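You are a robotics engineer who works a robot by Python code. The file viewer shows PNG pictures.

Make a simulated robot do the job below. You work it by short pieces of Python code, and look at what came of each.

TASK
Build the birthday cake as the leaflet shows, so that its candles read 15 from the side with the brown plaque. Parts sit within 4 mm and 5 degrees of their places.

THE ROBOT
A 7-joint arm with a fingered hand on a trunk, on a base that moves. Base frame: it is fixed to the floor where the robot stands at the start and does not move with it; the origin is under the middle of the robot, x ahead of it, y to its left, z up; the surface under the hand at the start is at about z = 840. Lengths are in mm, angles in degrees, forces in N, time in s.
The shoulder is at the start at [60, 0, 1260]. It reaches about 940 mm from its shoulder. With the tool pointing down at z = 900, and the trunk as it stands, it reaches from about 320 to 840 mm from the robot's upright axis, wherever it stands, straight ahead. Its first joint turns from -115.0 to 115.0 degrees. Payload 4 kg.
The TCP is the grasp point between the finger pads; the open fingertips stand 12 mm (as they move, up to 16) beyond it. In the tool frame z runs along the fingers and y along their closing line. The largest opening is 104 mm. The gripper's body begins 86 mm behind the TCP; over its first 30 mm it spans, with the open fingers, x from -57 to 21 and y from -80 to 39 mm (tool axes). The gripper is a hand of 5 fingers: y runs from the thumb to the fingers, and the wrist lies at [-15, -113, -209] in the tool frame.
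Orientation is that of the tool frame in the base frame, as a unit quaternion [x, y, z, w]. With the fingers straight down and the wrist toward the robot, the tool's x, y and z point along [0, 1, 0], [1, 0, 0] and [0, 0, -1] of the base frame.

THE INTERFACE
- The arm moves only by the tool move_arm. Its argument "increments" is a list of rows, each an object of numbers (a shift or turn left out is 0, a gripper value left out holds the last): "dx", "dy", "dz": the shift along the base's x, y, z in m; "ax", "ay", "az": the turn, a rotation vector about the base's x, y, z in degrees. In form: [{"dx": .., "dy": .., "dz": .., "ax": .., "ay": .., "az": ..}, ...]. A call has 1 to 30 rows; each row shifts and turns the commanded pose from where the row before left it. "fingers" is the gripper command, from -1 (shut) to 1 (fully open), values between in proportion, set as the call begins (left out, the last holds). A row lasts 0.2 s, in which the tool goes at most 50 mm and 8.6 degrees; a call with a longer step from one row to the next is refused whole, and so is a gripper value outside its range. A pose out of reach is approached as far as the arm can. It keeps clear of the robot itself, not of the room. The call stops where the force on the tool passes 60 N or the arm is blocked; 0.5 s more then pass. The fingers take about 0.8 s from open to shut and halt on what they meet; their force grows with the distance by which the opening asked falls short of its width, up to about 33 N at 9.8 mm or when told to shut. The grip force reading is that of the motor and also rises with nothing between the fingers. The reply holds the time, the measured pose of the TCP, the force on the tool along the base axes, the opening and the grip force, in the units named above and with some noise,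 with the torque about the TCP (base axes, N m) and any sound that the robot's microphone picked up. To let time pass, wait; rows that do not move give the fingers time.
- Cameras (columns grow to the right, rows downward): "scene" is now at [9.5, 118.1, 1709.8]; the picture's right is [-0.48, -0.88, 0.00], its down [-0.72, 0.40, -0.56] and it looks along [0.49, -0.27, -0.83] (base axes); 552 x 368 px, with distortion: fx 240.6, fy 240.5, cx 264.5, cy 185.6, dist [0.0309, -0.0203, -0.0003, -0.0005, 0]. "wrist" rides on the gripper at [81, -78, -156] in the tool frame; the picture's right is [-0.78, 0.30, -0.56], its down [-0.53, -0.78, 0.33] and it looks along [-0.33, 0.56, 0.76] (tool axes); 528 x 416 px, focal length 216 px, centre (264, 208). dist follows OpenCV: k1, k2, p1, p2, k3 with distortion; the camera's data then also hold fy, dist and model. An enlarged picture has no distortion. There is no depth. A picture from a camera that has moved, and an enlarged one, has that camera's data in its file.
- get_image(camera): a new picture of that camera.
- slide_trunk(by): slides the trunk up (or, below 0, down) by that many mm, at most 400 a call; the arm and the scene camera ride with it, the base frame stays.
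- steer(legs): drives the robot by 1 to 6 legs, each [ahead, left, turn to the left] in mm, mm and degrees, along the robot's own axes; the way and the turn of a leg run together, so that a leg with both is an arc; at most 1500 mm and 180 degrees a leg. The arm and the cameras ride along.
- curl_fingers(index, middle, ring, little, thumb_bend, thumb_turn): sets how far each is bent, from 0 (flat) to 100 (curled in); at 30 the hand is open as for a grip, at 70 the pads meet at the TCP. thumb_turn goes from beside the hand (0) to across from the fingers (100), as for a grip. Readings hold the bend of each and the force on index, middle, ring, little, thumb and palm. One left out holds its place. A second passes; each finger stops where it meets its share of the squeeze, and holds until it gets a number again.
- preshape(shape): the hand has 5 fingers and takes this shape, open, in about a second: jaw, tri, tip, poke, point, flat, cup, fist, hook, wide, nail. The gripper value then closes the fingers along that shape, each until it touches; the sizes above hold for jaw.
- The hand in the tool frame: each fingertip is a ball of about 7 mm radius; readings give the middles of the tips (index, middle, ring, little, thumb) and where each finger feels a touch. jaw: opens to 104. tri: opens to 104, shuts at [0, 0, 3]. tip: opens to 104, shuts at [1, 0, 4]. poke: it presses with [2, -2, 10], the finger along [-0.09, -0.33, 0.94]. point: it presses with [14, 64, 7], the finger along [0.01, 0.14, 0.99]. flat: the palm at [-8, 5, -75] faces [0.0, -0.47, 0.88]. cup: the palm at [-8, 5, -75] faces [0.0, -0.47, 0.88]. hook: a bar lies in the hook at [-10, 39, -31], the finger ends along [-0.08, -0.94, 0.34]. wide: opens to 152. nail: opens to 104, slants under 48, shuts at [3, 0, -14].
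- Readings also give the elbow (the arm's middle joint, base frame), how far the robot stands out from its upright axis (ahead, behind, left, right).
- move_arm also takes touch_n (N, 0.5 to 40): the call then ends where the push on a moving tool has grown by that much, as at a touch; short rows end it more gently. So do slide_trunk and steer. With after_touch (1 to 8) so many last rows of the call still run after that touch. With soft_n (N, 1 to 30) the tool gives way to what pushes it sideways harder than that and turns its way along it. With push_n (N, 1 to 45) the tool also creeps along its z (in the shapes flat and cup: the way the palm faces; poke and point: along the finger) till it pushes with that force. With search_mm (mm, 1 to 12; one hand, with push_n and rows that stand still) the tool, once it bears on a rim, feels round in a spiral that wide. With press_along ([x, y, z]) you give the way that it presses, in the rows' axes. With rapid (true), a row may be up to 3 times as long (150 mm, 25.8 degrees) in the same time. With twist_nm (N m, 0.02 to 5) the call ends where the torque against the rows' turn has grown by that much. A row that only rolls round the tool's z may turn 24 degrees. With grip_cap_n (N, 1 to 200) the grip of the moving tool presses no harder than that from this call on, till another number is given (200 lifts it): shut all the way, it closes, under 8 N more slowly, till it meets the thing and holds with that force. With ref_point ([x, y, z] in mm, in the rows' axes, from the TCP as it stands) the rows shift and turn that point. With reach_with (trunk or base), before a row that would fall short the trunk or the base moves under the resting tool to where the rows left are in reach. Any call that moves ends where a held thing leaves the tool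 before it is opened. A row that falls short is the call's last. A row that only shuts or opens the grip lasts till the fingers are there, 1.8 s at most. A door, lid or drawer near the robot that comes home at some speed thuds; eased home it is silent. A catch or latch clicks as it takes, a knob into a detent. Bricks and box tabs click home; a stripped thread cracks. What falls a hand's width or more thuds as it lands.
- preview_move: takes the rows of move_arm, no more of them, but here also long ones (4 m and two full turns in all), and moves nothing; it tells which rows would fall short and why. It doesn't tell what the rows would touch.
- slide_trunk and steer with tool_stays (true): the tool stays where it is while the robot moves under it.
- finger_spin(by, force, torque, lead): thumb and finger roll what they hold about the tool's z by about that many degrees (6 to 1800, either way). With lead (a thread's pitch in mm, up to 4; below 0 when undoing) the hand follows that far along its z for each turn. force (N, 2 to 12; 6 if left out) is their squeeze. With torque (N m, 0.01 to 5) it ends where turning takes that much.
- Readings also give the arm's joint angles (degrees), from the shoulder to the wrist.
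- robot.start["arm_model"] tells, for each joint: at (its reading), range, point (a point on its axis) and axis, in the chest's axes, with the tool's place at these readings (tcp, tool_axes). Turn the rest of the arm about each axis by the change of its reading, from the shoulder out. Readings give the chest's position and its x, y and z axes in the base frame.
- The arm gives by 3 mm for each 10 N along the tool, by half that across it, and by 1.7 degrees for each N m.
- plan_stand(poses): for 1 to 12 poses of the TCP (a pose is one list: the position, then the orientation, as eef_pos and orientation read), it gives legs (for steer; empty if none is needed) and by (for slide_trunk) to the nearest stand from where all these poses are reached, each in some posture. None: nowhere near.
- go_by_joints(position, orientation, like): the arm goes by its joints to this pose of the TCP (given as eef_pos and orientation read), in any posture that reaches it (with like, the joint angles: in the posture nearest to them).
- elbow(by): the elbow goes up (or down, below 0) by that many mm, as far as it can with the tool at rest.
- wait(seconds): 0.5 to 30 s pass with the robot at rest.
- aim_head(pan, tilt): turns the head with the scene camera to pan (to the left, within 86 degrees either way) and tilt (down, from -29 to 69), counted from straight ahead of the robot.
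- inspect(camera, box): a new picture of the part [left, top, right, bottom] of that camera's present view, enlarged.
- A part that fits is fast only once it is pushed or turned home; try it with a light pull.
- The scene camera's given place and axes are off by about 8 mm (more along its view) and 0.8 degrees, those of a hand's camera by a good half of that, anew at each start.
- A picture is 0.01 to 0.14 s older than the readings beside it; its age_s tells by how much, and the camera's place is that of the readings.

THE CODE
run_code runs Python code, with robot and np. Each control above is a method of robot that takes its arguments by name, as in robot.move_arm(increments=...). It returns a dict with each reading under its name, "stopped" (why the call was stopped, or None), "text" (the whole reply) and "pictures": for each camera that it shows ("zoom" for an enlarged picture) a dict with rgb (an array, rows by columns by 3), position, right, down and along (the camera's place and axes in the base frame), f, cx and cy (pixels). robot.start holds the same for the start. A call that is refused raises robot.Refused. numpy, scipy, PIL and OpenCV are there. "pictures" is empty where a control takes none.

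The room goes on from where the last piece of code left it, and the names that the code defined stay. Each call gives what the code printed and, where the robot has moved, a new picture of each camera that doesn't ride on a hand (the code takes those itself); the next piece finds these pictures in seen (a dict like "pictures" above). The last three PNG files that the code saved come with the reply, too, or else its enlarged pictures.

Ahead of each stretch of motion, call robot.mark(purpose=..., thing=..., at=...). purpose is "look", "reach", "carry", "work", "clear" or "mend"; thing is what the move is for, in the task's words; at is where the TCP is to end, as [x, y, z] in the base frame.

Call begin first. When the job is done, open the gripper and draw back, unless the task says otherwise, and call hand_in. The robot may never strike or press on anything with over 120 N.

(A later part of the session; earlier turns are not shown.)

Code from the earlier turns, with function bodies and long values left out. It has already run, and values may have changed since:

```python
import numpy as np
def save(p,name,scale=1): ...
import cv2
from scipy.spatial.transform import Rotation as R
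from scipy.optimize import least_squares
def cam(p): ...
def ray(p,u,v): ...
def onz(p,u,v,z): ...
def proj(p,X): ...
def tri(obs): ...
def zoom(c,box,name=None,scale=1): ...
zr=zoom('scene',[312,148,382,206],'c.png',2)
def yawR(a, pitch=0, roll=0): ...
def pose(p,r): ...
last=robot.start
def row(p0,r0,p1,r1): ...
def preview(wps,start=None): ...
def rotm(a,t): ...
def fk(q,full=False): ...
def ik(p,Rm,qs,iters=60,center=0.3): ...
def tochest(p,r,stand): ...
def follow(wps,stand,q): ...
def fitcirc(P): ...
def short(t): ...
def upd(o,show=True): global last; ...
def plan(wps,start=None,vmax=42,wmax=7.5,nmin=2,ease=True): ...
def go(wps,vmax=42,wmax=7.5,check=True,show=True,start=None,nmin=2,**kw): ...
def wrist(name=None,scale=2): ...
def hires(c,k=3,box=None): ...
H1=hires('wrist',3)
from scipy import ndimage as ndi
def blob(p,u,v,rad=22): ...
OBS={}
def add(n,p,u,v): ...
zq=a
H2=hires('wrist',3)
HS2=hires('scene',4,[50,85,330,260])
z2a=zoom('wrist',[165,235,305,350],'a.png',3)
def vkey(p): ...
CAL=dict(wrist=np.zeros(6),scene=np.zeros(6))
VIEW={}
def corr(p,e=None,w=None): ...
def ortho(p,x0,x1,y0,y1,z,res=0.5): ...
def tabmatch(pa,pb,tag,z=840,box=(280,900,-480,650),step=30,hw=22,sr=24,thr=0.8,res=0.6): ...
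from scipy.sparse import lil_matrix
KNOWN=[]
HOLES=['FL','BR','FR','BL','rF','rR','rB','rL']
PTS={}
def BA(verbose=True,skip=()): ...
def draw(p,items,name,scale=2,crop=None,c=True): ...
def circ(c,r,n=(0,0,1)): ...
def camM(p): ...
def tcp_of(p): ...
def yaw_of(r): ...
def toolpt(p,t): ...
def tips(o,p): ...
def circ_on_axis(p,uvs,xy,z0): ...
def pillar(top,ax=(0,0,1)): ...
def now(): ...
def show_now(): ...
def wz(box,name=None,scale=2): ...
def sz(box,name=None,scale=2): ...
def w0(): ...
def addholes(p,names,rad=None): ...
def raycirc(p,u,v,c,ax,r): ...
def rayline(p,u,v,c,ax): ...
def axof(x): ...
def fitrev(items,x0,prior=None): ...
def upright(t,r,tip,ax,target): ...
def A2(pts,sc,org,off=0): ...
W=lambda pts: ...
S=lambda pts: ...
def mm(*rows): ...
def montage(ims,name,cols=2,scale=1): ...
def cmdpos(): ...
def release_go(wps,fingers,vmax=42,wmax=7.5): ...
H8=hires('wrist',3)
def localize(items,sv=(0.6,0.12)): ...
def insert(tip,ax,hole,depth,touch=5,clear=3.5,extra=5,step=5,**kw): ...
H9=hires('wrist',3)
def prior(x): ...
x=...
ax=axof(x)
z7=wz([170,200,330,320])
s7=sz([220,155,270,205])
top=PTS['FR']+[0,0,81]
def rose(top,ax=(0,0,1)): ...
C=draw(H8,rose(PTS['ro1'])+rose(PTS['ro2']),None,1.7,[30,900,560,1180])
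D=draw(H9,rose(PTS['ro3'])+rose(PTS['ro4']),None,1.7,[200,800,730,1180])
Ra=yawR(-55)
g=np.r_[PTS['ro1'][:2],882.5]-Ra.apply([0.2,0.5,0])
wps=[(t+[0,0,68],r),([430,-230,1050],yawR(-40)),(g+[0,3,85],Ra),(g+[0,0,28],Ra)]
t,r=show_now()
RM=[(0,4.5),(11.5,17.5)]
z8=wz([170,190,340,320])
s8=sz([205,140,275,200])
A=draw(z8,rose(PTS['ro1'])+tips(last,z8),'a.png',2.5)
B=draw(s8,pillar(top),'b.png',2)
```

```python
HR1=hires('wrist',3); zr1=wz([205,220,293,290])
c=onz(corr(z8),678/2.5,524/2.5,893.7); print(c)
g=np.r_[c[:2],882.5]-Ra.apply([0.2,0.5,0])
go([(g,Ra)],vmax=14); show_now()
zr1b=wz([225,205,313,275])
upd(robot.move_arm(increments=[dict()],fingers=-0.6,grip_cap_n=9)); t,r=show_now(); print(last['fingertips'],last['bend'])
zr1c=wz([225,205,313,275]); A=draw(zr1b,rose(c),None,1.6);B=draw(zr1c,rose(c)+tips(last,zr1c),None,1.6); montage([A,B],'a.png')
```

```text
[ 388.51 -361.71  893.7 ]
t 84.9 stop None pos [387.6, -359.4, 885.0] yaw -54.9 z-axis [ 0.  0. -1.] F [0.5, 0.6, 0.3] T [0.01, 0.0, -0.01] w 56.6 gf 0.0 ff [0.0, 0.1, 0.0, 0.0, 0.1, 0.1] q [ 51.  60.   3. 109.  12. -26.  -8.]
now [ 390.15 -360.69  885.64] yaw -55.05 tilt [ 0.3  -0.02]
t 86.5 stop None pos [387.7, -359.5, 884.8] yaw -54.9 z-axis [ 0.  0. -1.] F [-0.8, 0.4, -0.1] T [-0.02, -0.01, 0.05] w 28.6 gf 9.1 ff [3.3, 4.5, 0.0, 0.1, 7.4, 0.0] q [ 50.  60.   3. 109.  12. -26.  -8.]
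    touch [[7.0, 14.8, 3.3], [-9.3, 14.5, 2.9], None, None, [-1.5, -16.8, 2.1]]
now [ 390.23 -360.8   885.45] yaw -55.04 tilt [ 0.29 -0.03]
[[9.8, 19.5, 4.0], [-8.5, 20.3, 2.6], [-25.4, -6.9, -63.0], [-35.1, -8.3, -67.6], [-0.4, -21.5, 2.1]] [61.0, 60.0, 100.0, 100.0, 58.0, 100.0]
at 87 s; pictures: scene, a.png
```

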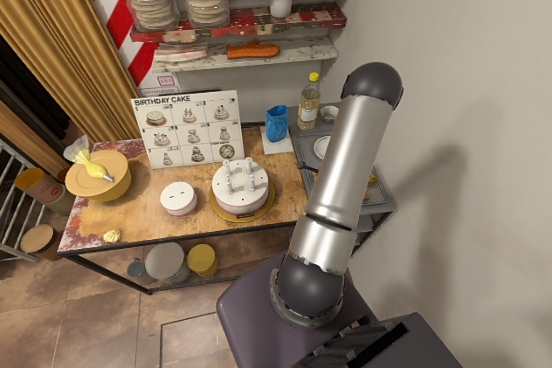

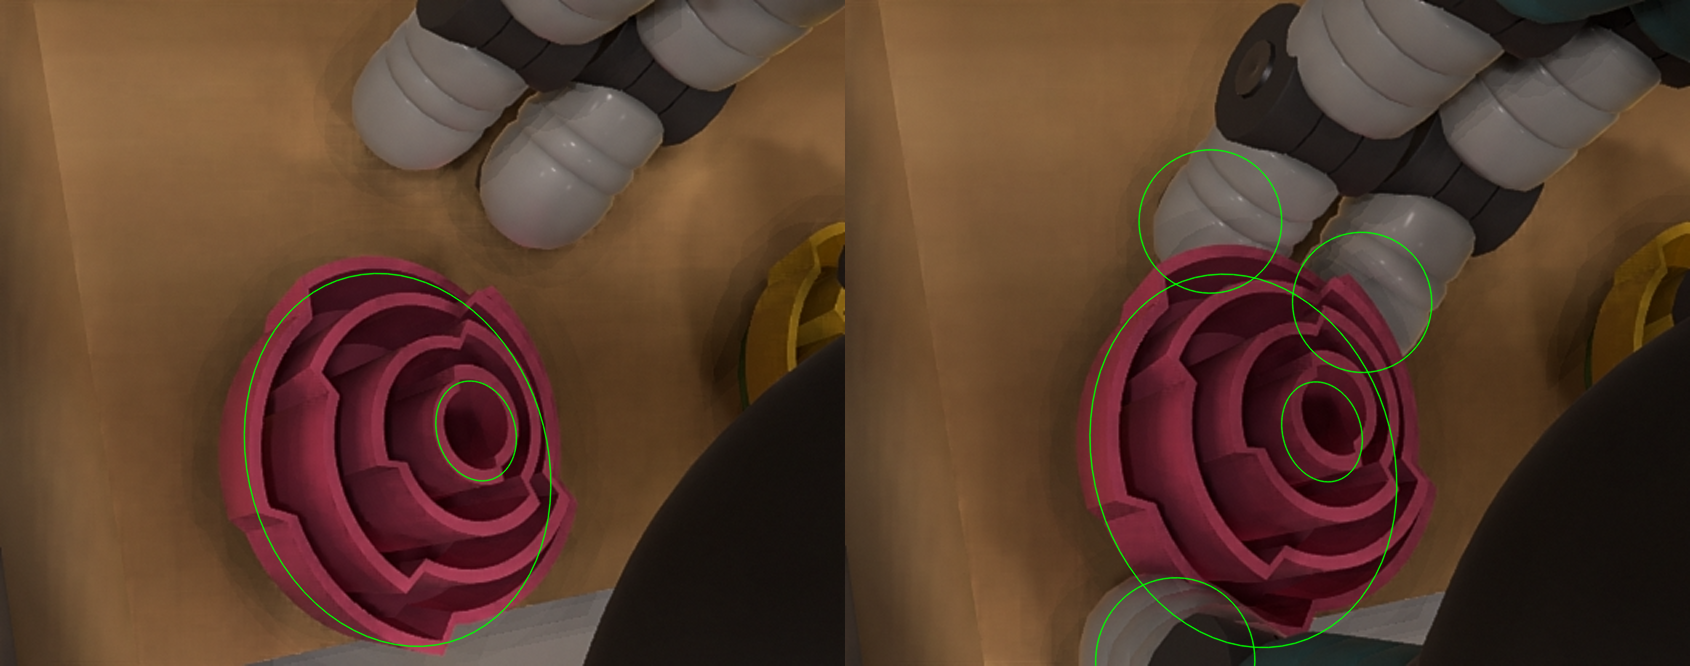

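```python
HELD=(r.inv().apply(c-t)+[0,1,0],r.inv().apply([0,0,1])); print(HELD)
Rb=yawR(-19); h=PTS['rB']+[0,0,11+50]-Rb.apply(HELD[0])
robot.mark(purpose='carry',thing='pink rose',at=[float(h[0]),float(h[1]),952.])
go([(t+[0,0,60],r),([470,-290,1050],yawR(-45)),([590,-125,1085],yawR(-22)),(h+[0,0,75],Rb),(h,Rb)])
t,r=show_now(); print('cmd',cmdpos(),h,last['fingertips'])
top=t+r.apply(HELD[0]);ax=r.apply(HELD[1])
RM=[(0,4.5),(11.5,17.5),(26,3),(50,3)]
za=wz([210,205,310,290]); sa=sz([215,140,260,180])
A=draw(za,rose(top,ax)+[(circ(PTS['rB'],3.5),(255,0,0))],'a.png',3);B=draw(sa,rose(top,ax),'b.png',2)
```

```text
(array([-1.9 ,  0.79, -8.26]), array([ 0.,  0., -1.]))
t 90.7 stop None pos [614.5, -81.2, 985.1] yaw -19.2 z-axis [-0.   -0.01 -1.  ] F [0.2, 0.1, 0.9] T [0.0, -0.03, 0.0] w 28.6 gf 9.1 ff [3.2, 4.1, 0.1, 0.1, 7.1, 0.0] q [ -0.  49. -10. 100.  23.  -5.  -9.]
    touch [[7.7, 14.8, 3.4], [-8.6, 15.6, 3.4], None, None, [-0.9, -16.2, 2.0]]
now [613.18 -80.87 984.84] yaw -19.30 tilt [-0.19 -0.28]
cmd [612.52 -81.55 984.73] [614.66 -82.24 986.84] [[9.8, 19.5, 4.0], [-8.5, 20.3, 2.6], [-24.8, -6.1, -65.8], [-36.3, -6.0, -70.9], [-0.4, -21.5, 2.1]]
at 91 s; pictures: scene, a.png, b.png
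```

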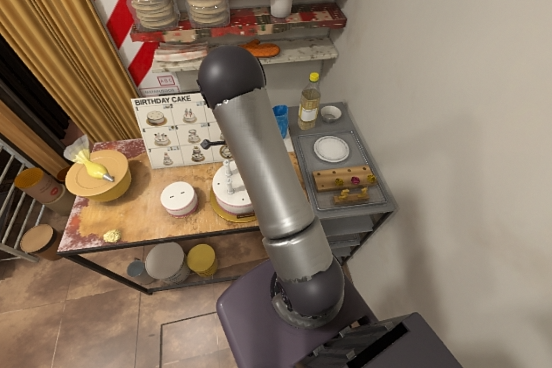

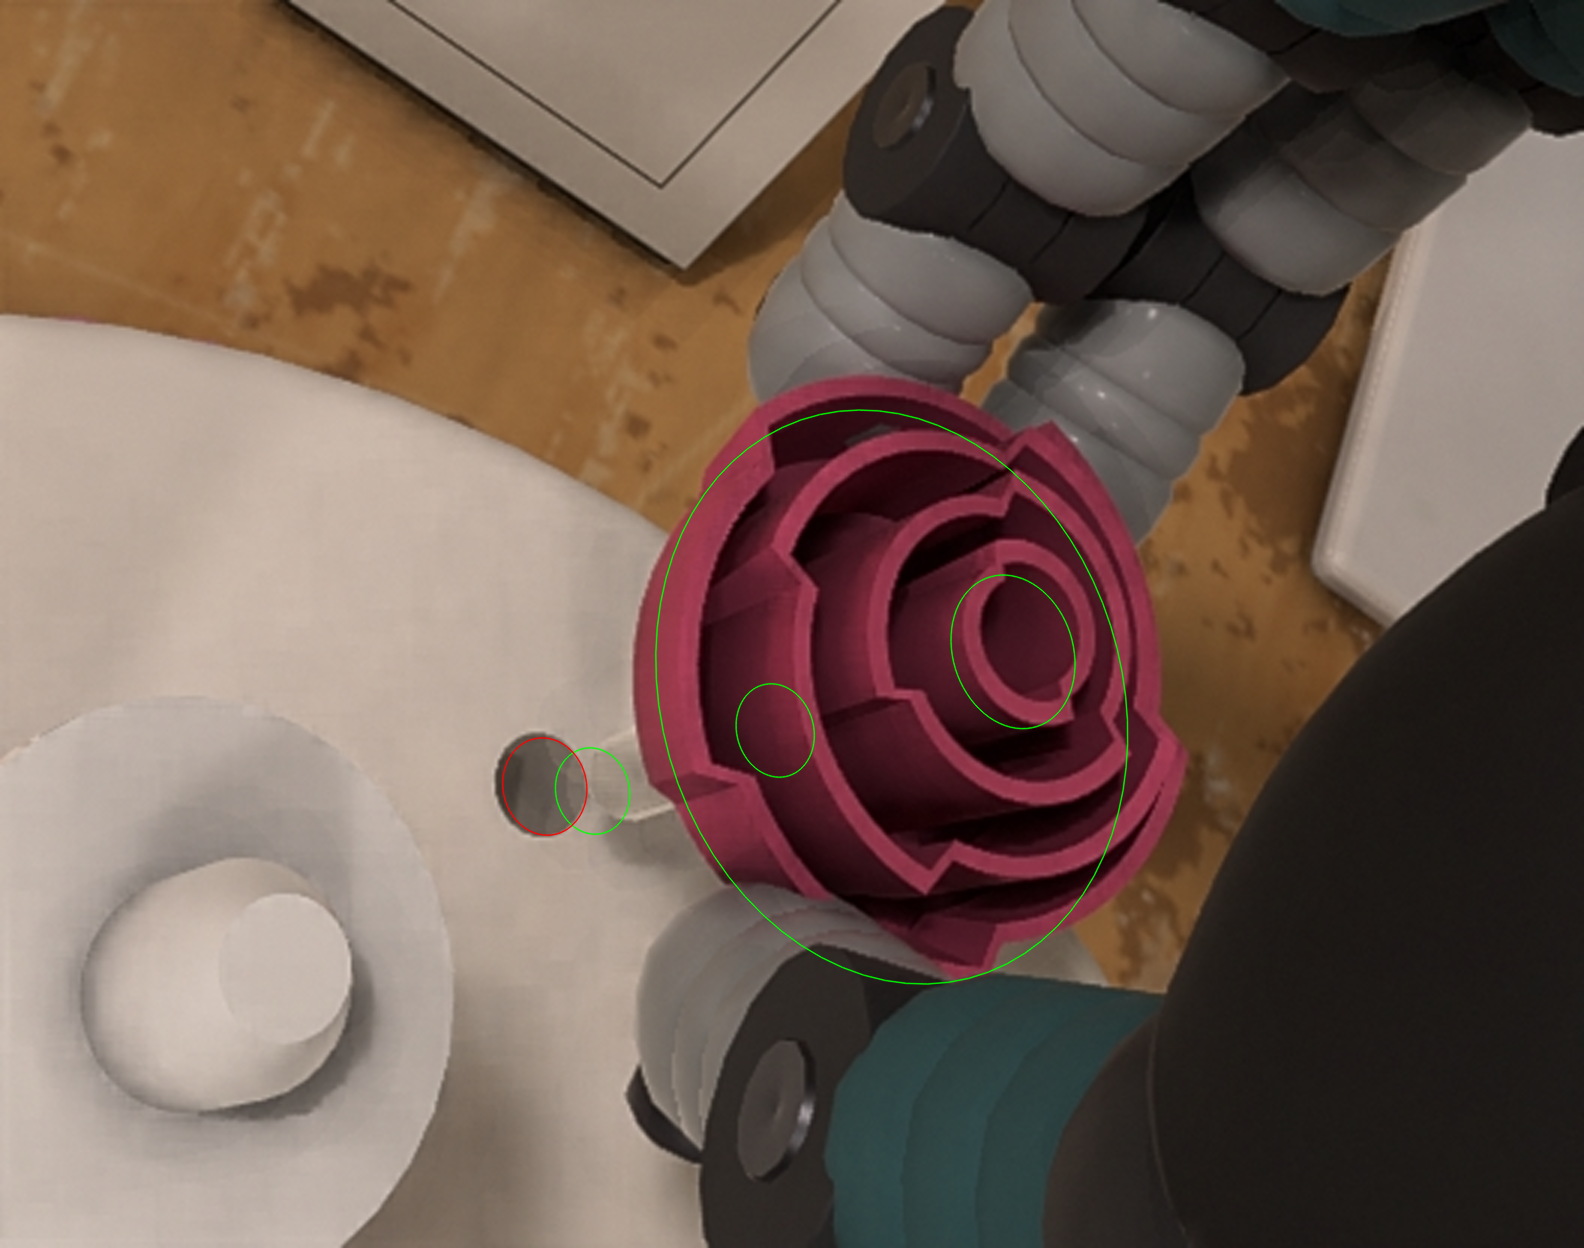

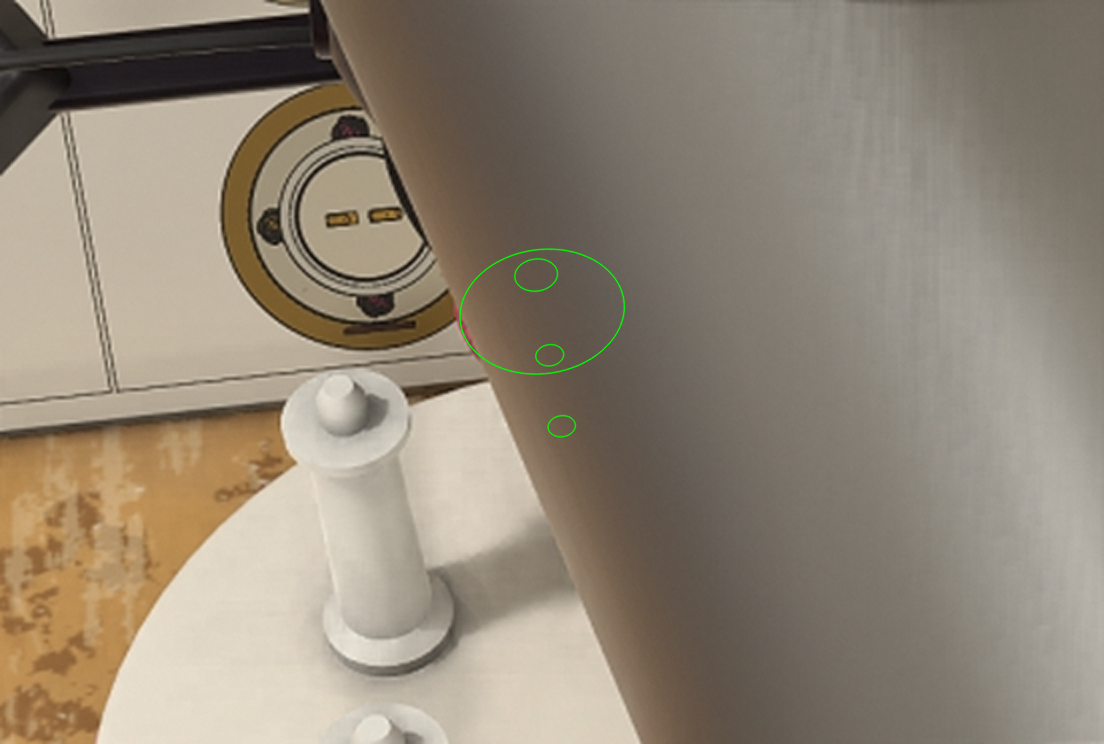

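```python
def crop(p,box,scale,enh=False):
    im=cv2.resize(p['rgb'][box[1]:box[3],box[0]:box[2]],None,fx=scale,fy=scale,interpolation=cv2.INTER_CUBIC)
    if enh:
        g=im.astype(float); lo,hi=np.percentile(g,enh); im=np.clip((g-lo)/(hi-lo)*255,0,255).astype(np.uint8)
    return im
A=crop(zr1b,[125,150,375,416],3); B=crop(z2a,[55,265,185,405],6); C=crop(H8,[40,970,270,1175],3.5); D=crop(za,[150,225,240,295],9,(25,99.5))
montage([A,B,C,D],'a.png'); print(A.shape,B.shape,C.shape,D.shape)
```

```text
(798, 750, 3) (840, 780, 3) (718, 805, 3) (630, 810, 3)
at 91 s; pictures: a.png
```

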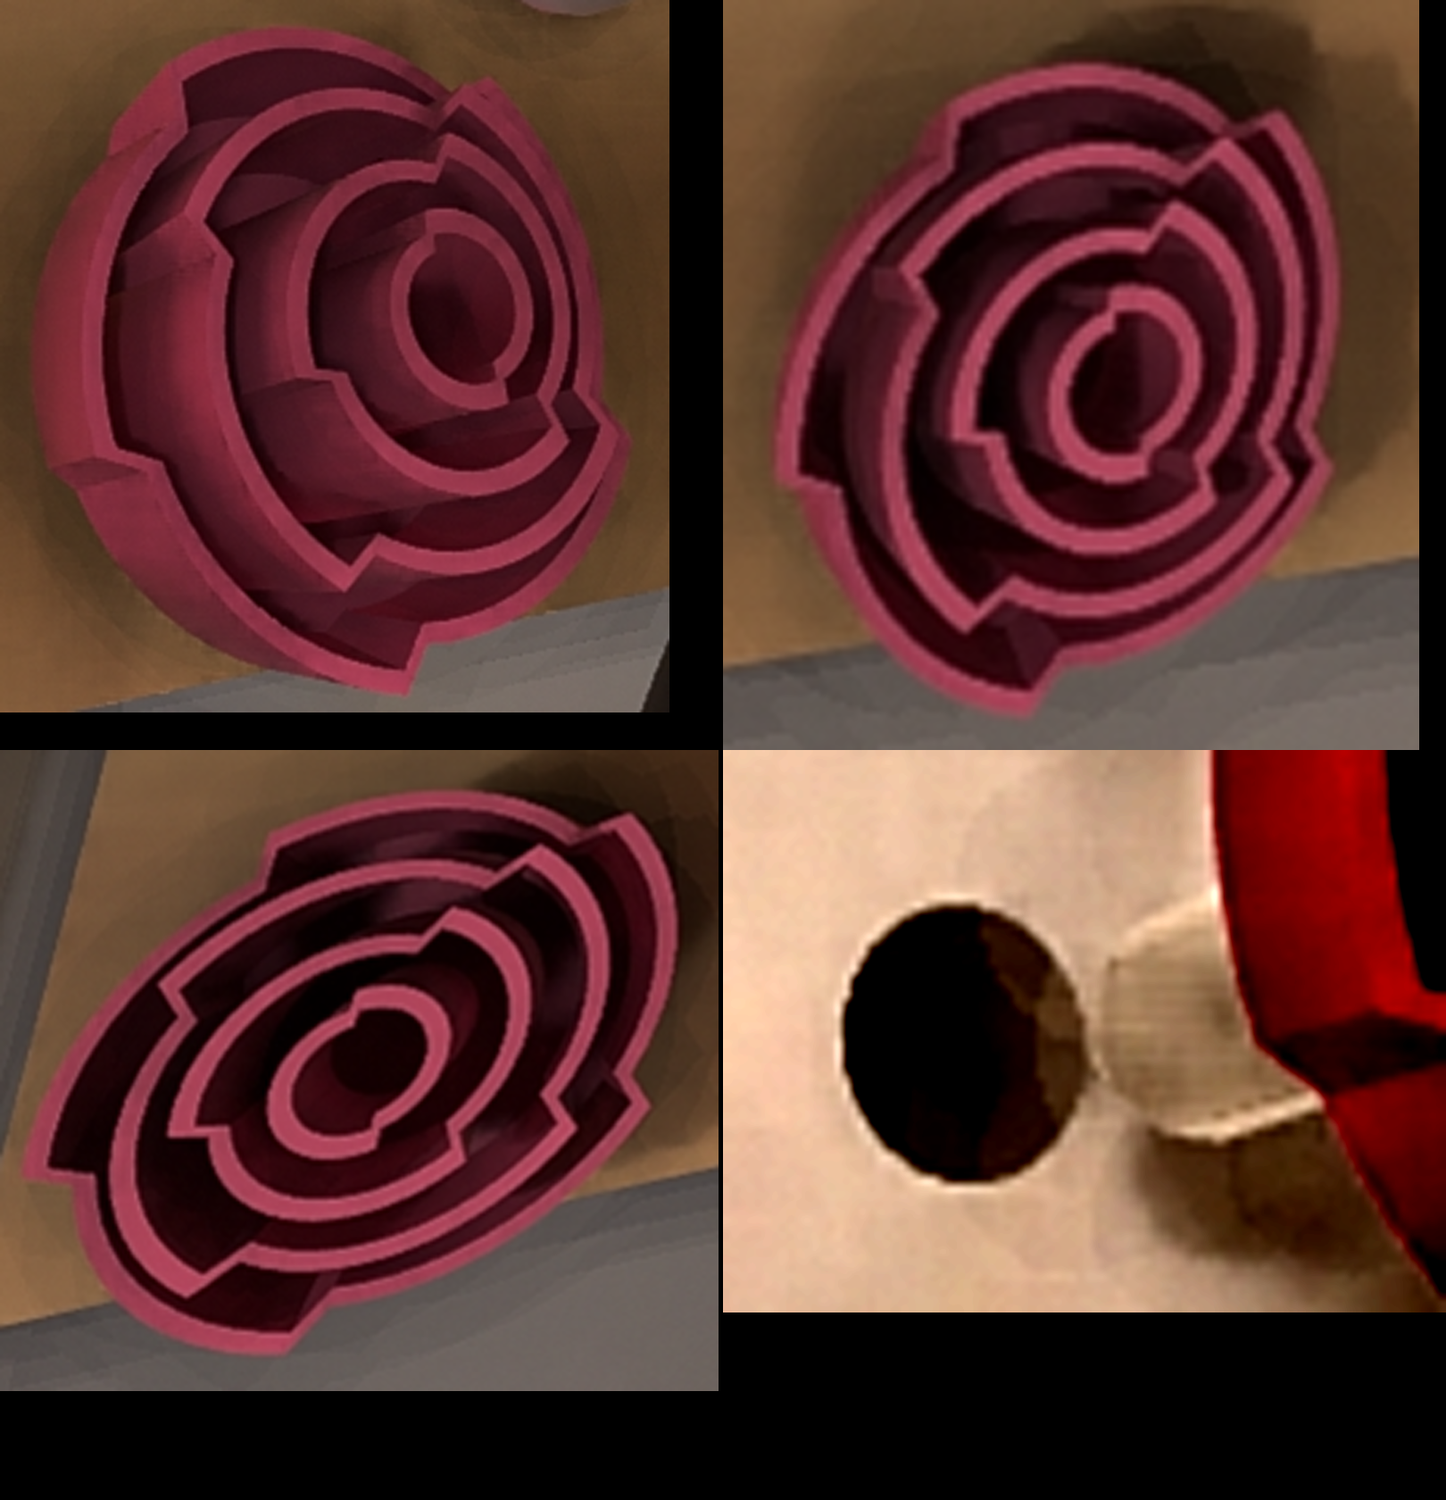

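```python
k=1500/1680
def un(pts,cell,sc,org): return {n:((u/k-cell[0])/sc+org[0],(v/k-cell[1])/sc+org[1]) for n,(u,v) in pts.items()}
PA=un({'1a':(490,78),'1b':(630,440),'1c':(408,695),'1d':(88,455),'1e':(172,66),'2b':(617,428),'2c':(346,590),'2d':(188,217),'3a':(444,133),'3b':(568,440),'3c':(294,377),'4a':(428,210),'4b':(506,403)},(0,0),3,(125,150))
PB=un({'1a':(1280,110),'1b':(1334,467),'1c':(1030,717),'1d':(779,485),'1e':(946,102),'2a':(1226,138),'2b':(1290,477),'2c':(970,632),'2d':(902,270),'3a':(1178,202),'3b':(1216,497),'3c':(953,440),'4a':(1110,288),'4b':(1148,474)},(810,0),6,(55,265))
PC=un({'1a':(632,813),'1b':(650,1105),'1c':(290,1352),'1d':(24,1178),'1e':(272,835),'2a':(540,845),'2b':(578,1130),'2c':(190,1297),'2d':(160,987),'3a':(452,907),'3b':(466,1162),'3c':(168,1136),'4a':(356,990),'4b':(378,1150)},(0,840),3.5,(40,970))
NP={'1':5,'2':4,'3':3,'4':2}
def rosepts(m):
    out={}
    for i,ring in enumerate('1234'):
        rad,d,ph=m[3*i:3*i+3]
        for j,l in enumerate('abcde'[:NP[ring]]):
            a=np.radians(ph-360*j/NP[ring]); out[ring+l]=np.array([rad*np.cos(a),rad*np.sin(a),-d])
    return out
views=[(corr(zr1b),PA),(corr(z2a),PB),(corr(H8),PC)]
for n in PB:
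    X,e=tri([(p,*P[n]) for p,P in views if n in P]); d=X-[388.2,-361.4,0]; print(n,X,np.hypot(*d[:2]).round(2),np.degrees(np.arctan2(d[1],d[0])).round(1),e)
```

```text
1a [ 397.02 -376.54  887.79] 17.52 -59.8 [0.97, 0.33, 1.11]
1b [ 375.32 -373.17  887.69] 17.45 -137.6 [0.95, 0.45, 1.09]
1c [ 371.63 -351.59  887.42] 19.26 149.4 [1.05, 0.27, 1.08]
1d [ 391.28 -341.4   887.15] 20.24 81.2 [1.38, 0.5, 1.21]
1e [ 406.91 -356.85  887.74] 19.26 13.7 [0.91, 0.34, 1.24]
2a [ 397.43 -371.32  892.51] 13.55 -47.1 [0.65, 0.65]
2b [ 377.09 -369.3   891.72] 13.63 -144.6 [1.17, 0.33, 1.42]
2c [ 378.99 -348.49  891.63] 15.86 125.5 [1.13, 0.4, 1.13]
2d [ 399.81 -350.46  891.83] 15.95 43.3 [0.98, 0.34, 1.14]
3a [ 396.43 -366.24  894.69] 9.54 -30.5 [1.17, 0.59, 1.13]
3b [ 379.07 -363.6   894.67] 9.39 -166.5 [1.02, 0.47, 1.3]
3c [ 390.09 -349.8   894.61] 11.75 80.8 [1.12, 0.42, 1.15]
4a [ 393.96 -360.56  897.07] 5.82 8.3 [0.94, 0.26, 1.11]
4b [ 382.92 -359.67  896.44] 5.55 161.9 [1.13, 0.35, 1.26]
at 91 s; pictures: none, as the robot has not moved
```

```python
def dark(p,u,v,rad):
    g=p['rgb'][...,0].astype(float); u0,v0=int(u-rad),int(v-rad); w=cv2.resize(g[v0:int(v+rad),u0:int(u+rad)],None,fx=4,fy=4,interpolation=cv2.INTER_CUBIC)
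    c=np.array([(u-u0)*4,(v-v0)*4]); P=[]
    for a in np.linspace(0,2*np.pi,48,endpoint=False):
        s=np.arange(rad*4*0.35,rad*4*0.95,0.5); pr=ndi.map_coordinates(w,[c[1]+s*np.sin(a),c[0]+s*np.cos(a)],order=1)
        d=ndi.gaussian_filter1d(pr,4,order=1); i=d.argmax(); P.append(c+s[i]*np.array([np.cos(a),np.sin(a)]))
    P=(np.array(P)+.5)/4+[u0,v0]; q=corr(p); X=np.array([onz(q,*x,867.5) for x in P]); cc,rr,_=fitcirc(X)
    for it in range(3):
        e=np.abs(np.linalg.norm(X[:,:2]-cc,axis=1)-rr); cc,rr,sd=fitcirc(X[e<=np.percentile(e,70)])
    return proj(q,np.r_[cc,867.5])[0],cc,rr,sd
for n,p,u,v,rad in [('k1',H8,224,810,45),('k2',H8,476,802,34),('k2',H9,260,652,42),('k3',H9,479,728,32),('k1',z8,498/2.5,120/2.5,28)]:
    uv,cc,rr,sd=dark(p,u,v,rad); print(n,cc,rr.round(2),sd.round(2)); add(n,p,*uv)
add('rkA',z8,430/2.5,712/2.5);add('rkA0',z8,354/2.5,732/2.5);add('rkB',H8,133,747);add('rkA',H8,27,1157);add('cbD',H8,751,1110);add('cbD',H9,440,1132)
add('pin4',z8,0,0); OBS.pop('pin4')
for n,uv in PA.items(): add('r1_'+n,zr1b,*uv)
for n,uv in PB.items(): add('r1_'+n,z2a,*uv)
for n,uv in PC.items(): add('r1_'+n,H8,*uv)
for n in ('ro1','ro2','ro3','ro4'): OBS[n]=[o for o in OBS[n]]
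add('ro1',zr1b,*un({'x':(461,309)},(0,0),3,(125,150))['x']); add('ro1',z8,678/2.5,524/2.5)
add('ro2',H8,475,1013);add('ro3',H8,688,968);add('ro2',H9,112,852);add('ro3',H9,412,913);add('ro4',H9,626,957)
sr=sz([310,160,385,210],'b.png',2.5); save(HR1,'a.png')
BA()
```

```text
k1 [ 445.4  -381.32] 7.44 0.02
k2 [ 421.02 -445.31] 7.39 0.02
k2 [ 421.36 -444.56] 7.41 0.02
k3 [ 396.92 -508.43] 7.41 0.02
k1 [ 446.91 -384.03] 7.42 0.02
wrist [-4.35 -3.35 -1.38  0.13  0.12  0.33] +- [0.44 0.41 1.07 0.05 0.05 0.05]
scene [ 0.67  3.2   2.11 -0.22 -0.54  0.07] +- [0.91 1.05 0.97 0.06 0.06 0.04]
table z 838.11 cake z 933.30 [1.09 1.05] median res 0.06
scene [   9.1  116.4 1709.9] [-0.08  0.08  0.01 -0.    0.    0.  ] 0.06
scene [   9.4  114.4 1709.8] [-0.01  0.02 -0.06 -0.    0.    0.01] 0.09
scene [   9.5  118.1 1709.8] [ 0.05 -0.08  0.06  0.   -0.01 -0.01] 0.3
scene [  10.1  116.2 1709.8] [ 0.03 -0.    0.   -0.    0.    0.  ] 0.05
scene [  10.2  116.5 1709.8] [ 0.02  0.   -0.   -0.    0.    0.  ] 0.03
wrist [ 347.1 -456.6 1119.5] [ 0.39 -0.11  0.12  0.02  0.04 -0.01] 0.15
wrist [ 401.4 -400.  1124.8] [ 0.12 -0.62  0.31  0.05  0.05  0.05] 0.09
wrist [ 408.7 -253.  1066. ] [-0.19  0.28 -0.12 -0.03 -0.02 -0.  ] 0.16
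wrist [ 409.1  403.5 1311.6] [-0.06  0.12  0.26 -0.01 -0.04 -0.03] 0.05
wrist [ 409.7 -251.2 1040.8] [-0.08  0.6  -0.12 -0.06 -0.01 -0.  ] 0.1
wrist [ 431.7   61.5 1283.8] [ 0.32 -0.02  0.07 -0.01  0.06  0.02] 0.06
wrist [ 444.9 -270.7 1102.2] [ 0.18  0.18  0.08 -0.02  0.03  0.02] 0.07
wrist [ 449.4 -284.6 1186.6] [-0.69 -0.05 -0.07 -0.01 -0.09  0.03] 0.08
wrist [ 521.1   -3.2 1202.1] [-0.4  -0.14 -0.19  0.06 -0.07 -0.02] 0.06
wrist [ 546.9   77.1 1207.3] [ 0.36 -0.27 -0.36  0.02  0.04 -0.03] 0.05
FL [507.48  -3.89 933.3 ] +- [0.52 0.59 1.06] [0.04 0.04 0.04 0.02 0.05 0.03 0.09]
BR [ 559.31 -111.07  933.3 ] +- [0.55 0.67 1.06] [0.04 0.09 0.07 0.05]
FR [479.85 -83.33 933.3 ] +- [0.49 0.61 1.06] [0.01 0.03 0.09 0.04 0.14 0.07]
BL [586.95 -31.56 933.3 ] +- [0.61 0.66 1.06] [0.03 0.03 0.08]
rF [452.13 -29.16 933.29] +- [0.49 0.58 1.06] [0.02 0.08 0.07 0.03 0.08 0.08]
rR [ 505.12 -138.86  933.3 ] +- [0.49 0.65 1.06] [0.06 0.03 0.08 0.07 0.18 0.09]
rB [614.8  -85.92 933.3 ] +- [0.58 0.67 1.06] [0.07 0.05 0.06 0.05 0.1  0.06]
rL [561.73  23.83 933.3 ] +- [0.56 0.61 1.06] [0.06 0.13 0.03 0.1  0.02 0.18 0.04]
sL [609.06 201.74 910.16] +- [0.71 0.64 1.17] [0.07 0.1  0.02 0.07]
sR [607.47 159.73 910.2 ] +- [0.69 0.64 1.17] [0.05 0.1  0.02 0.01]
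ro1 [ 387.83 -361.51  893.84] +- [0.44 0.74 1.16] [0.72 0.51 0.1  0.14 0.24]
ro2 [ 363.67 -424.84  894.13] +- [0.44 0.68 1.07] [0.12 0.18 0.23 0.64 0.2 ]
ro3 [ 339.5  -487.75  893.99] +- [0.47 0.75 1.13] [0.26 1.02 1.16 0.15]
ro4 [ 315.12 -551.11  893.6 ] +- [0.5  0.89 1.19] [0.1  1.04 0.21]
rkA [ 381.19 -334.44  867.57] +- [0.44 0.66 1.1 ] [0.16 0.24 0.22 0.52 0.11]
rkA0 [ 381.17 -334.55  843.37] +- [0.45 0.7  1.19] [0.17 0.35 0.18 0.06]
cbA [ 299.54 -362.24  865.53] +- [0.47 0.71 1.16] [0.03 0.56 0.2 ]
cbB [ 325.51 -372.44  864.99] +- [0.47 0.73 1.17] [0.24 0.26 0.32]
cbC [ 250.26 -491.96  866.77] +- [0.51 1.03 1.27] [0.08 0.19]
cbD [ 275.65 -502.16  866.13] +- [0.48 0.73 1.11] [0.11 0.38 0.25 0.09 0.15]
wick5 [ 301.46 -396.61  936.15] +- [0.47 0.74 1.1 ] [0.09 0.39 0.1 ]
wick1 [ 272.82 -471.22  936.41] +- [0.49 0.81 1.1 ] [0.1  0.1  0.08]
pin1 [ 445.93 -383.94  977.44] +- [0.45 0.87 1.28] [0.18 0.55 0.21]
pin2 [ 421.44 -447.06  978.14] +- [0.47 0.98 1.3 ] [0.   0.01]
rkB [ 470.8  -368.74  867.54] +- [0.46 0.72 1.23] [0.16 0.23 0.04 0.04]
cbA0 [ 299.73 -361.79  844.  ] +- [0.49 0.73 1.21] [0.26 0.43 1.  ]
cbB0 [ 325.19 -372.45  842.32] +- [0.51 0.78 1.27] [0.14 0.14]
k1 [ 445.54 -383.7   868.3 ] +- [0.48 0.74 1.26] [0.08 0.08]
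k2 [ 421.16 -447.03  868.58] +- [0.53 0.73 1.89] [0.12 0.12]
r1_1a [ 396.38 -378.26  885.23] +- [0.45 0.7  1.18] [0.07 0.11 0.04]
r1_1b [ 374.58 -374.78  885.15] +- [0.47 0.69 1.18] [0.1  0.09 0.04]
r1_1c [ 370.93 -353.07  884.89] +- [0.47 0.67 1.19] [0.04 0.08 0.04]
r1_1d [ 390.68 -342.91  884.56] +- [0.46 0.67 1.21] [0.38 0.26 0.09]
r1_1e [ 406.37 -358.52  885.15] +- [0.45 0.69 1.19] [0.18 0.35 0.15]
r1_2b [ 376.38 -370.89  889.21] +- [0.47 0.69 1.19] [0.16 0.22 0.34]
r1_2c [ 378.33 -349.98  889.11] +- [0.47 0.67 1.18] [0.1  0.09 0.03]
r1_2d [ 399.25 -352.05  889.26] +- [0.45 0.68 1.18] [0.06 0.09 0.04]
r1_3a [ 395.81 -367.9   892.18] +- [0.45 0.69 1.17] [0.18 0.25 0.09]
r1_3b [ 378.37 -365.17  892.19] +- [0.47 0.69 1.17] [0.02 0.22 0.2 ]
r1_3c [ 389.48 -351.35  892.09] +- [0.46 0.68 1.18] [0.1  0.08 0.05]
r1_4a [ 393.34 -362.18  894.58] +- [0.45 0.69 1.17] [0.13 0.21 0.08]
r1_4b [ 382.26 -361.24  893.95] +- [0.46 0.68 1.17] [0.11 0.07 0.17]
r1_2a [ 397.24 -373.02  889.28] +- [0.48 0.7  1.45] [0. 0.]
known [1.83 1.9  0.81 1.51]
at 91 s; pictures: b.png, a.png
```

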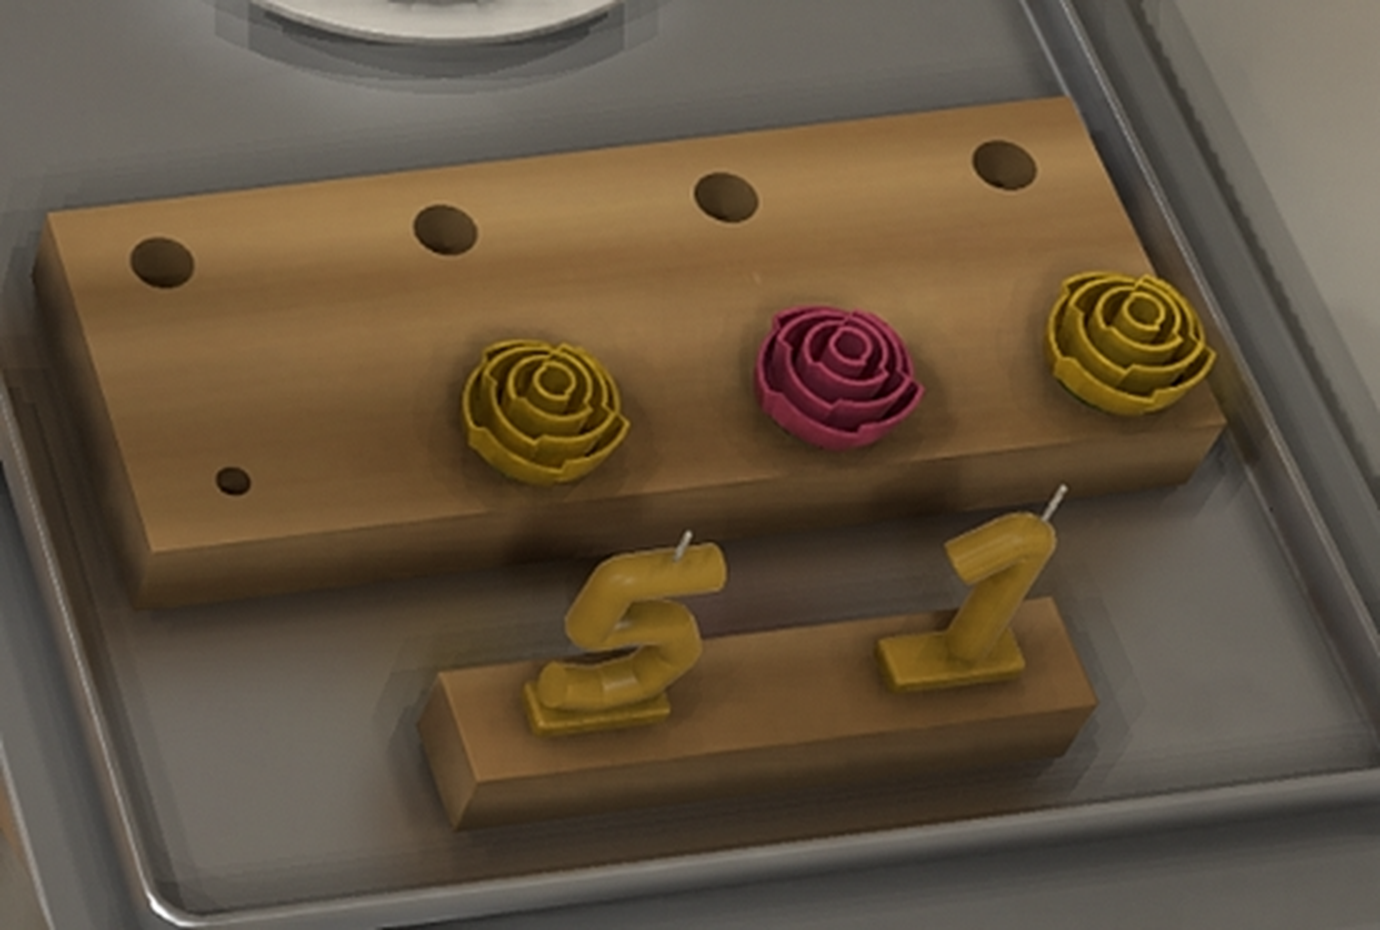

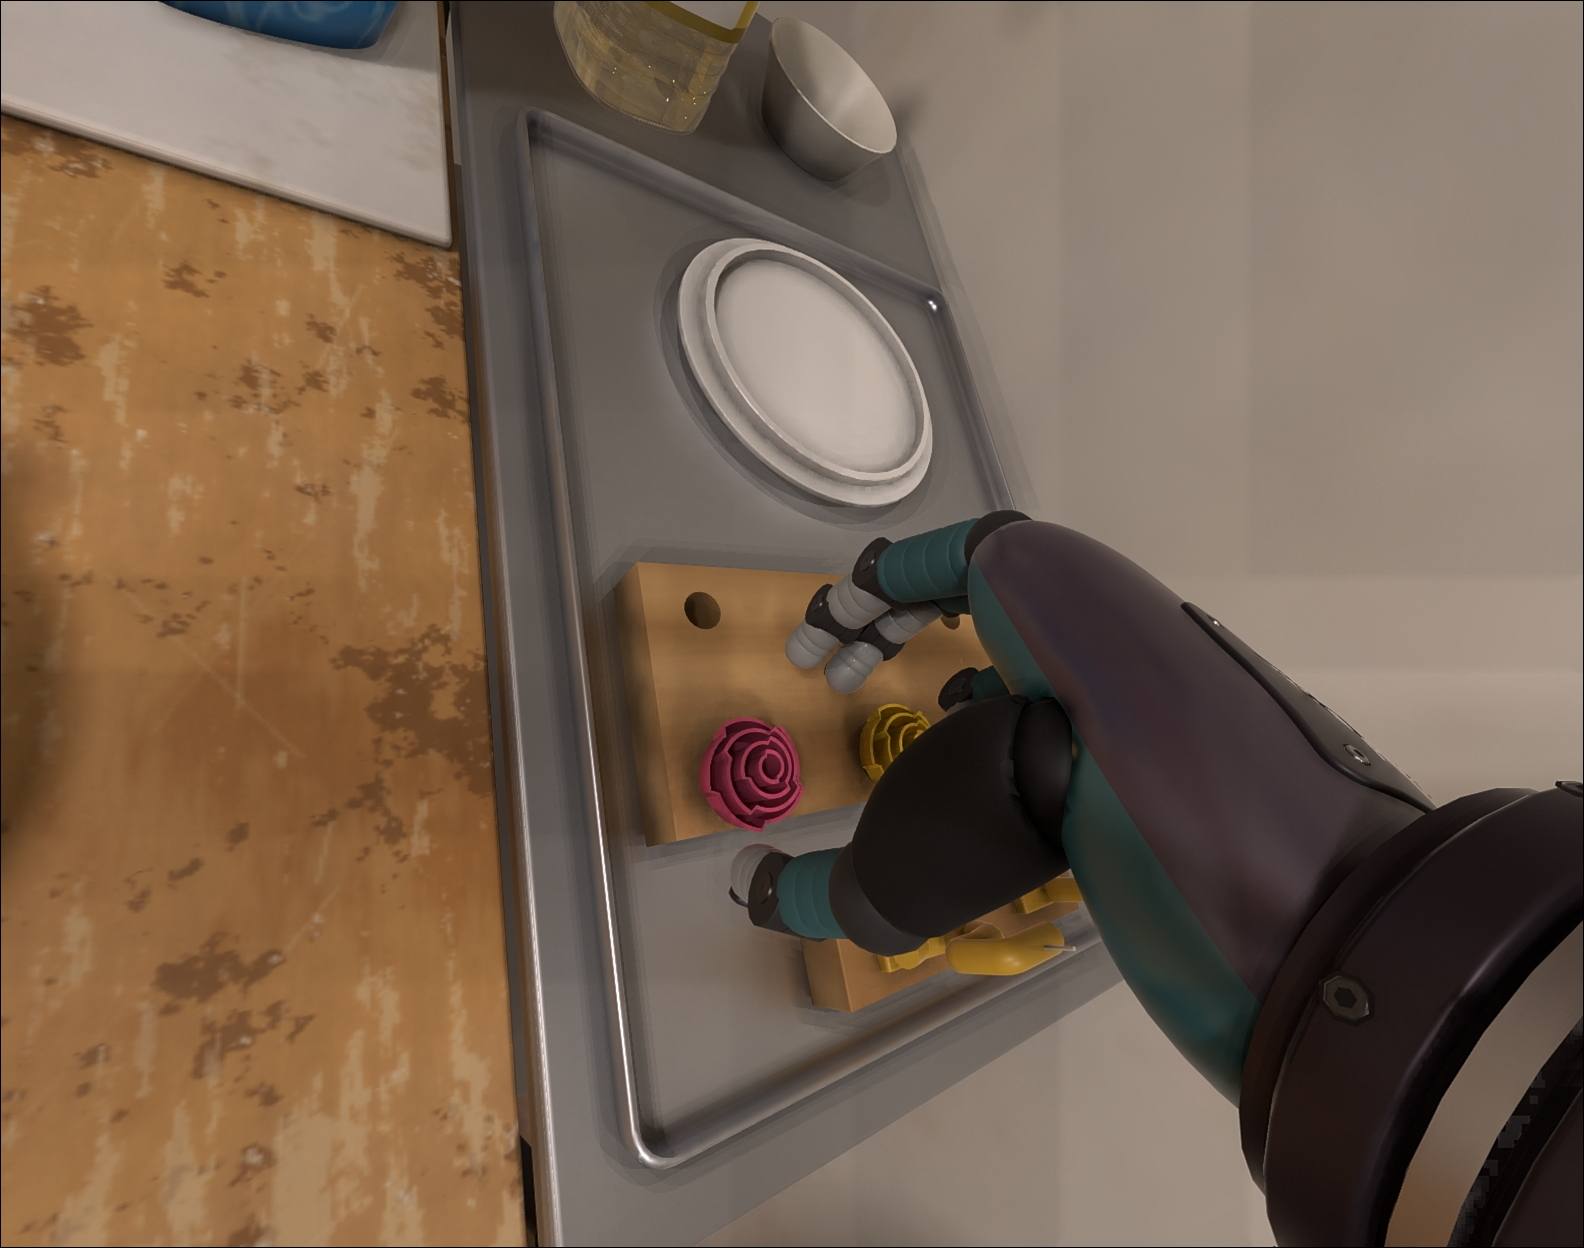

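```python
import inspect as _i
src='''
def BA(verbose=True,skip=()):
    names=[n for n in OBS if len({vkey(o[0]) for o in OBS[n]})>=2 and n not in skip]
    views=sorted({vkey(o[0]) for n in names for o in OBS[n]}|{vkey(k[0]) for k in KNOWN})
    vi={v:i for i,v in enumerate(views)}
    P=[];M=[];D=[];K=[];V=[];I=[];SG=[];UV=[]
    def pack(p,u,v,i,sg,uv=1):
        Mx=camM(p);o,d=ray(p,u,v);P.append(o);M.append(Mx);D.append(Mx.T@d);K.append(0 if p['kind']=='wrist' else 1);V.append(vi[vkey(p)]);I.append(i);SG.append(sg);UV.append(uv)
    for i,n in enumerate(names):
        for p,u,v in OBS[n]: pack(p,u,v,i,(0.4 if n.startswith('T_') else 0.25)*(1 if p['kind']=='wrist' else 1.5))
    for k,(p,u,v,X,sg) in enumerate(KNOWN): pack(p,u,v,len(names)+k,sg,0 if p['kind']=='wrist' else 1)
    P,M,D,K,V,I,SG,UV=map(np.array,(P,M,D,K,V,I,SG,UV))
    X0=np.array([PTS.get(n,tri(OBS[n])[0]) for n in names]); XK=np.array([k[3] for k in KNOWN]).reshape(-1,3)
    isT=np.array([n.startswith('T_') for n in names]); isH=np.array([n in HOLES for n in names]); isK=np.array([n in('k1','k2','k3','k4','rkA','rkB','rkC','h1','h2','h3','h4') for n in names])
    nv=len(views); x0=np.r_[CAL['wrist'],CAL['scene'],np.zeros(6*nv),867,840,935,X0.ravel()]; o=12+6*nv+3
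    sv=np.array([[.7,.7,.7,.1,.1,.1] if v[0]=='wrist' else [.4,.4,.4,.03,.03,.03] for v in views])
    def res(x):
        E=x[:12].reshape(2,6)[K]+x[12:12+6*nv].reshape(nv,6)[V]*UV[:,None]; X=np.vstack([x[o:].reshape(-1,3),XK])
        pos=P+np.einsum('nij,nj->ni',M,E[:,:3]); d=np.einsum('nij,nj->ni',M,R.from_rotvec(np.radians(E[:,3:])).apply(D))
        r=np.cross(X[I]-pos,d)/SG[:,None]; Xp=X[:len(names)]
        return np.r_[r.ravel(),x[:3]/4,x[3:6]/0.35,x[6:9]/6,x[9:12]/0.6,(x[12:12+6*nv].reshape(nv,6)/sv).ravel(),(Xp[isT,2]-x[o-2])/0.2,(Xp[isH,2]-x[o-1])/0.1,(Xp[isK,2]-x[o-3])/0.1]
    import scipy.sparse as sp
    from scipy.optimize._numdiff import approx_derivative, group_columns
    nr=len(res(x0)); Sp=lil_matrix((nr,len(x0)),dtype=int)
    for k in range(len(I)):
        rr=slice(3*k,3*k+3); Sp[rr,6*K[k]:6*K[k]+6]=1; Sp[rr,12+6*V[k]:18+6*V[k]]=1
        if I[k]<len(names): Sp[rr,o+3*I[k]:o+3*I[k]+3]=1
    k=3*len(I)
    for j in range(12+6*nv): Sp[k+j,j]=1
    k+=12+6*nv
    for m,c in ((isT,o-2),(isH,o-1),(isK,o-3)):
        for j in np.nonzero(m)[0]: Sp[k,o+3*j+2]=1;Sp[k,c]=1;k+=1
    Sp=Sp.tocsr(); grp=group_columns(Sp); x=x0.copy()
    for it in range(9):
        r=res(x); J=approx_derivative(res,x,method='2-point',abs_step=1e-4,sparsity=(Sp,grp))
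        w=np.ones(nr); rn=np.linalg.norm(r[:3*len(I)].reshape(-1,3),axis=1); w[:3*len(I)]=np.repeat(1/(1+(rn/(2.5 if it>2 else 30))**2),3)
        H=(J.T@sp.diags(w)@J).toarray()+1e-6*np.eye(len(x)); x=x-np.linalg.solve(H,J.T@(w*r))
    C=np.sqrt(np.diag(np.linalg.inv(H)))
    CAL['wrist']=x[:6];CAL['scene']=x[6:12]
    for v in views: VIEW[v]=x[12+6*vi[v]:18+6*vi[v]]
    for i,n in enumerate(names): PTS[n]=x[o+3*i:o+3*i+3]
    rn=np.linalg.norm(res(x)[:3*len(I)].reshape(-1,3),axis=1)*SG
    print('wrist',x[:6],'+-',C[:6]);print('scene',x[6:12],'+-',C[6:12]);print('rack,table,cake z',x[o-3:o],C[o-3:o],'median res',np.median(rn).round(2),'known',rn[I>=len(names)])
    if verbose:
        for i,n in enumerate(names):
            if not isT[i] and not n.startswith('r1_'): print(n,PTS[n],rn[I==i].max().round(2),end=' | ')
        print()
'''
exec(src)
for n,u,v,rad in [('k1',162,262,20),('k2',445,229,20),('k3',726,197,20),('k4',1004,165,20),('h1',233,481,11)]:
    uv,cc,rr,sd=dark(sr,u/2.5,v/2.5,rad); print(n,cc,rr.round(2),sd.round(2)); add(n,sr,*uv)
add('rkA',sr,151/2.5,552/2.5);add('rkB',sr,49/2.5,213/2.5)
for n,(u,v) in dict(ro2=(553,379),ro3=(852,346),ro4=(1144,311)).items(): add(n,sr,u/2.5,v/2.5)
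tabmatch(HS2,HR1,'sR1'); tabmatch(H2,HR1,'2R1')
BA()
Q={n[3:]:PTS[n] for n in PTS if n.startswith('r1_')}
def f(x):
    m=rosepts(x[3:]); return np.concatenate([m[n]+x[:3]-Q[n] for n in Q]+[[x[3+10]*10]])
s=least_squares(f,[388,-361,894,18.7,9,-63,14.7,5,-50,10.2,2,-39,5.5,0,-5]); print(s.x,np.abs(s.fun).max())
RMOD=rosepts(s.x[3:]); ROSE1=s.x[:3]
```

```text
k1 [ 445.68 -383.76] 7.39 0.02
k2 [ 421.3  -447.44] 7.36 0.03
k3 [ 396.94 -511.16] 7.39 0.04
k4 [ 372.56 -574.82] 7.39 0.04
h1 [ 387.74 -361.5 ] 3.88 0.03
sR1 20 [ 0.4  -1.21]
2R1 19 [-0.49 -0.34]
wrist [-5.31 -3.6  -2.87  0.21  0.08  0.24] +- [0.39 0.39 1.16 0.07 0.07 0.07]
scene [ 0.65  3.43  1.46 -0.22 -0.62  0.01] +- [0.97 0.91 1.1  0.05 0.06 0.06]
rack,table,cake z [867.82 838.78 933.95] [1.15 1.16 1.1 ] median res 0.05 known [0.81 0.8  0.32 1.03]
FL [507.26  -2.22 933.95] 0.04 | BR [ 559.27 -109.28  933.95] 0.06 | FR [479.77 -81.7  933.95] 0.05 | BL [586.76 -29.77 933.95] 0.07 | rF [451.95 -27.59 933.94] 0.06 | rR [ 505.14 -137.17  933.95] 0.05 | rB [614.7  -84.   933.95] 0.04 | rL [561.45  25.59 933.94] 0.08 | sL [608.51 203.57 910.84] 0.05 | sR [606.99 161.56 910.85] 0.07 | ro1 [ 388.17 -359.93  893.89] 0.64 | ro2 [ 364.16 -423.49  894.22] 0.55 | ro3 [ 339.88 -487.03  893.78] 1.28 | ro4 [ 315.65 -550.82  893.22] 0.5 | rkA [ 381.54 -332.83  867.82] 0.41 | rkA0 [ 381.51 -332.84  843.79] 0.51 | cbA [ 299.93 -360.81  865.86] 0.52 | cbB [ 325.92 -370.97  865.32] 0.27 | cbC [ 250.84 -490.7   866.94] 0.21 | cbD [ 276.02 -501.35  865.94] 0.39 | wick5 [ 301.91 -395.15  936.49] 0.35 | wick1 [ 273.37 -469.85  936.67] 0.1 | pin1 [ 446.26 -382.19  977.85] 0.47 | pin2 [ 421.93 -445.53  978.28] 0.07 | rkB [ 471.21 -367.09  867.82] 0.25 | cbA0 [ 300.13 -360.34  844.29] 1.04 | cbB0 [ 325.64 -370.93  842.71] 0.16 | k1 [ 446.23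 -382.15  867.83] 0.12 | k2 [ 422.02 -445.82  867.83] 0.15 | k3 [ 397.69 -509.55  867.82] 0.12 | 
[ 388.13 -360.01  894.06   18.87    9.31  -62.69   14.91    5.05  -50.43   10.25    2.12  -38.79    5.58   -0.     -4.71] 0.42162354287165726
at 91 s; pictures: none, as the robot has not moved
```

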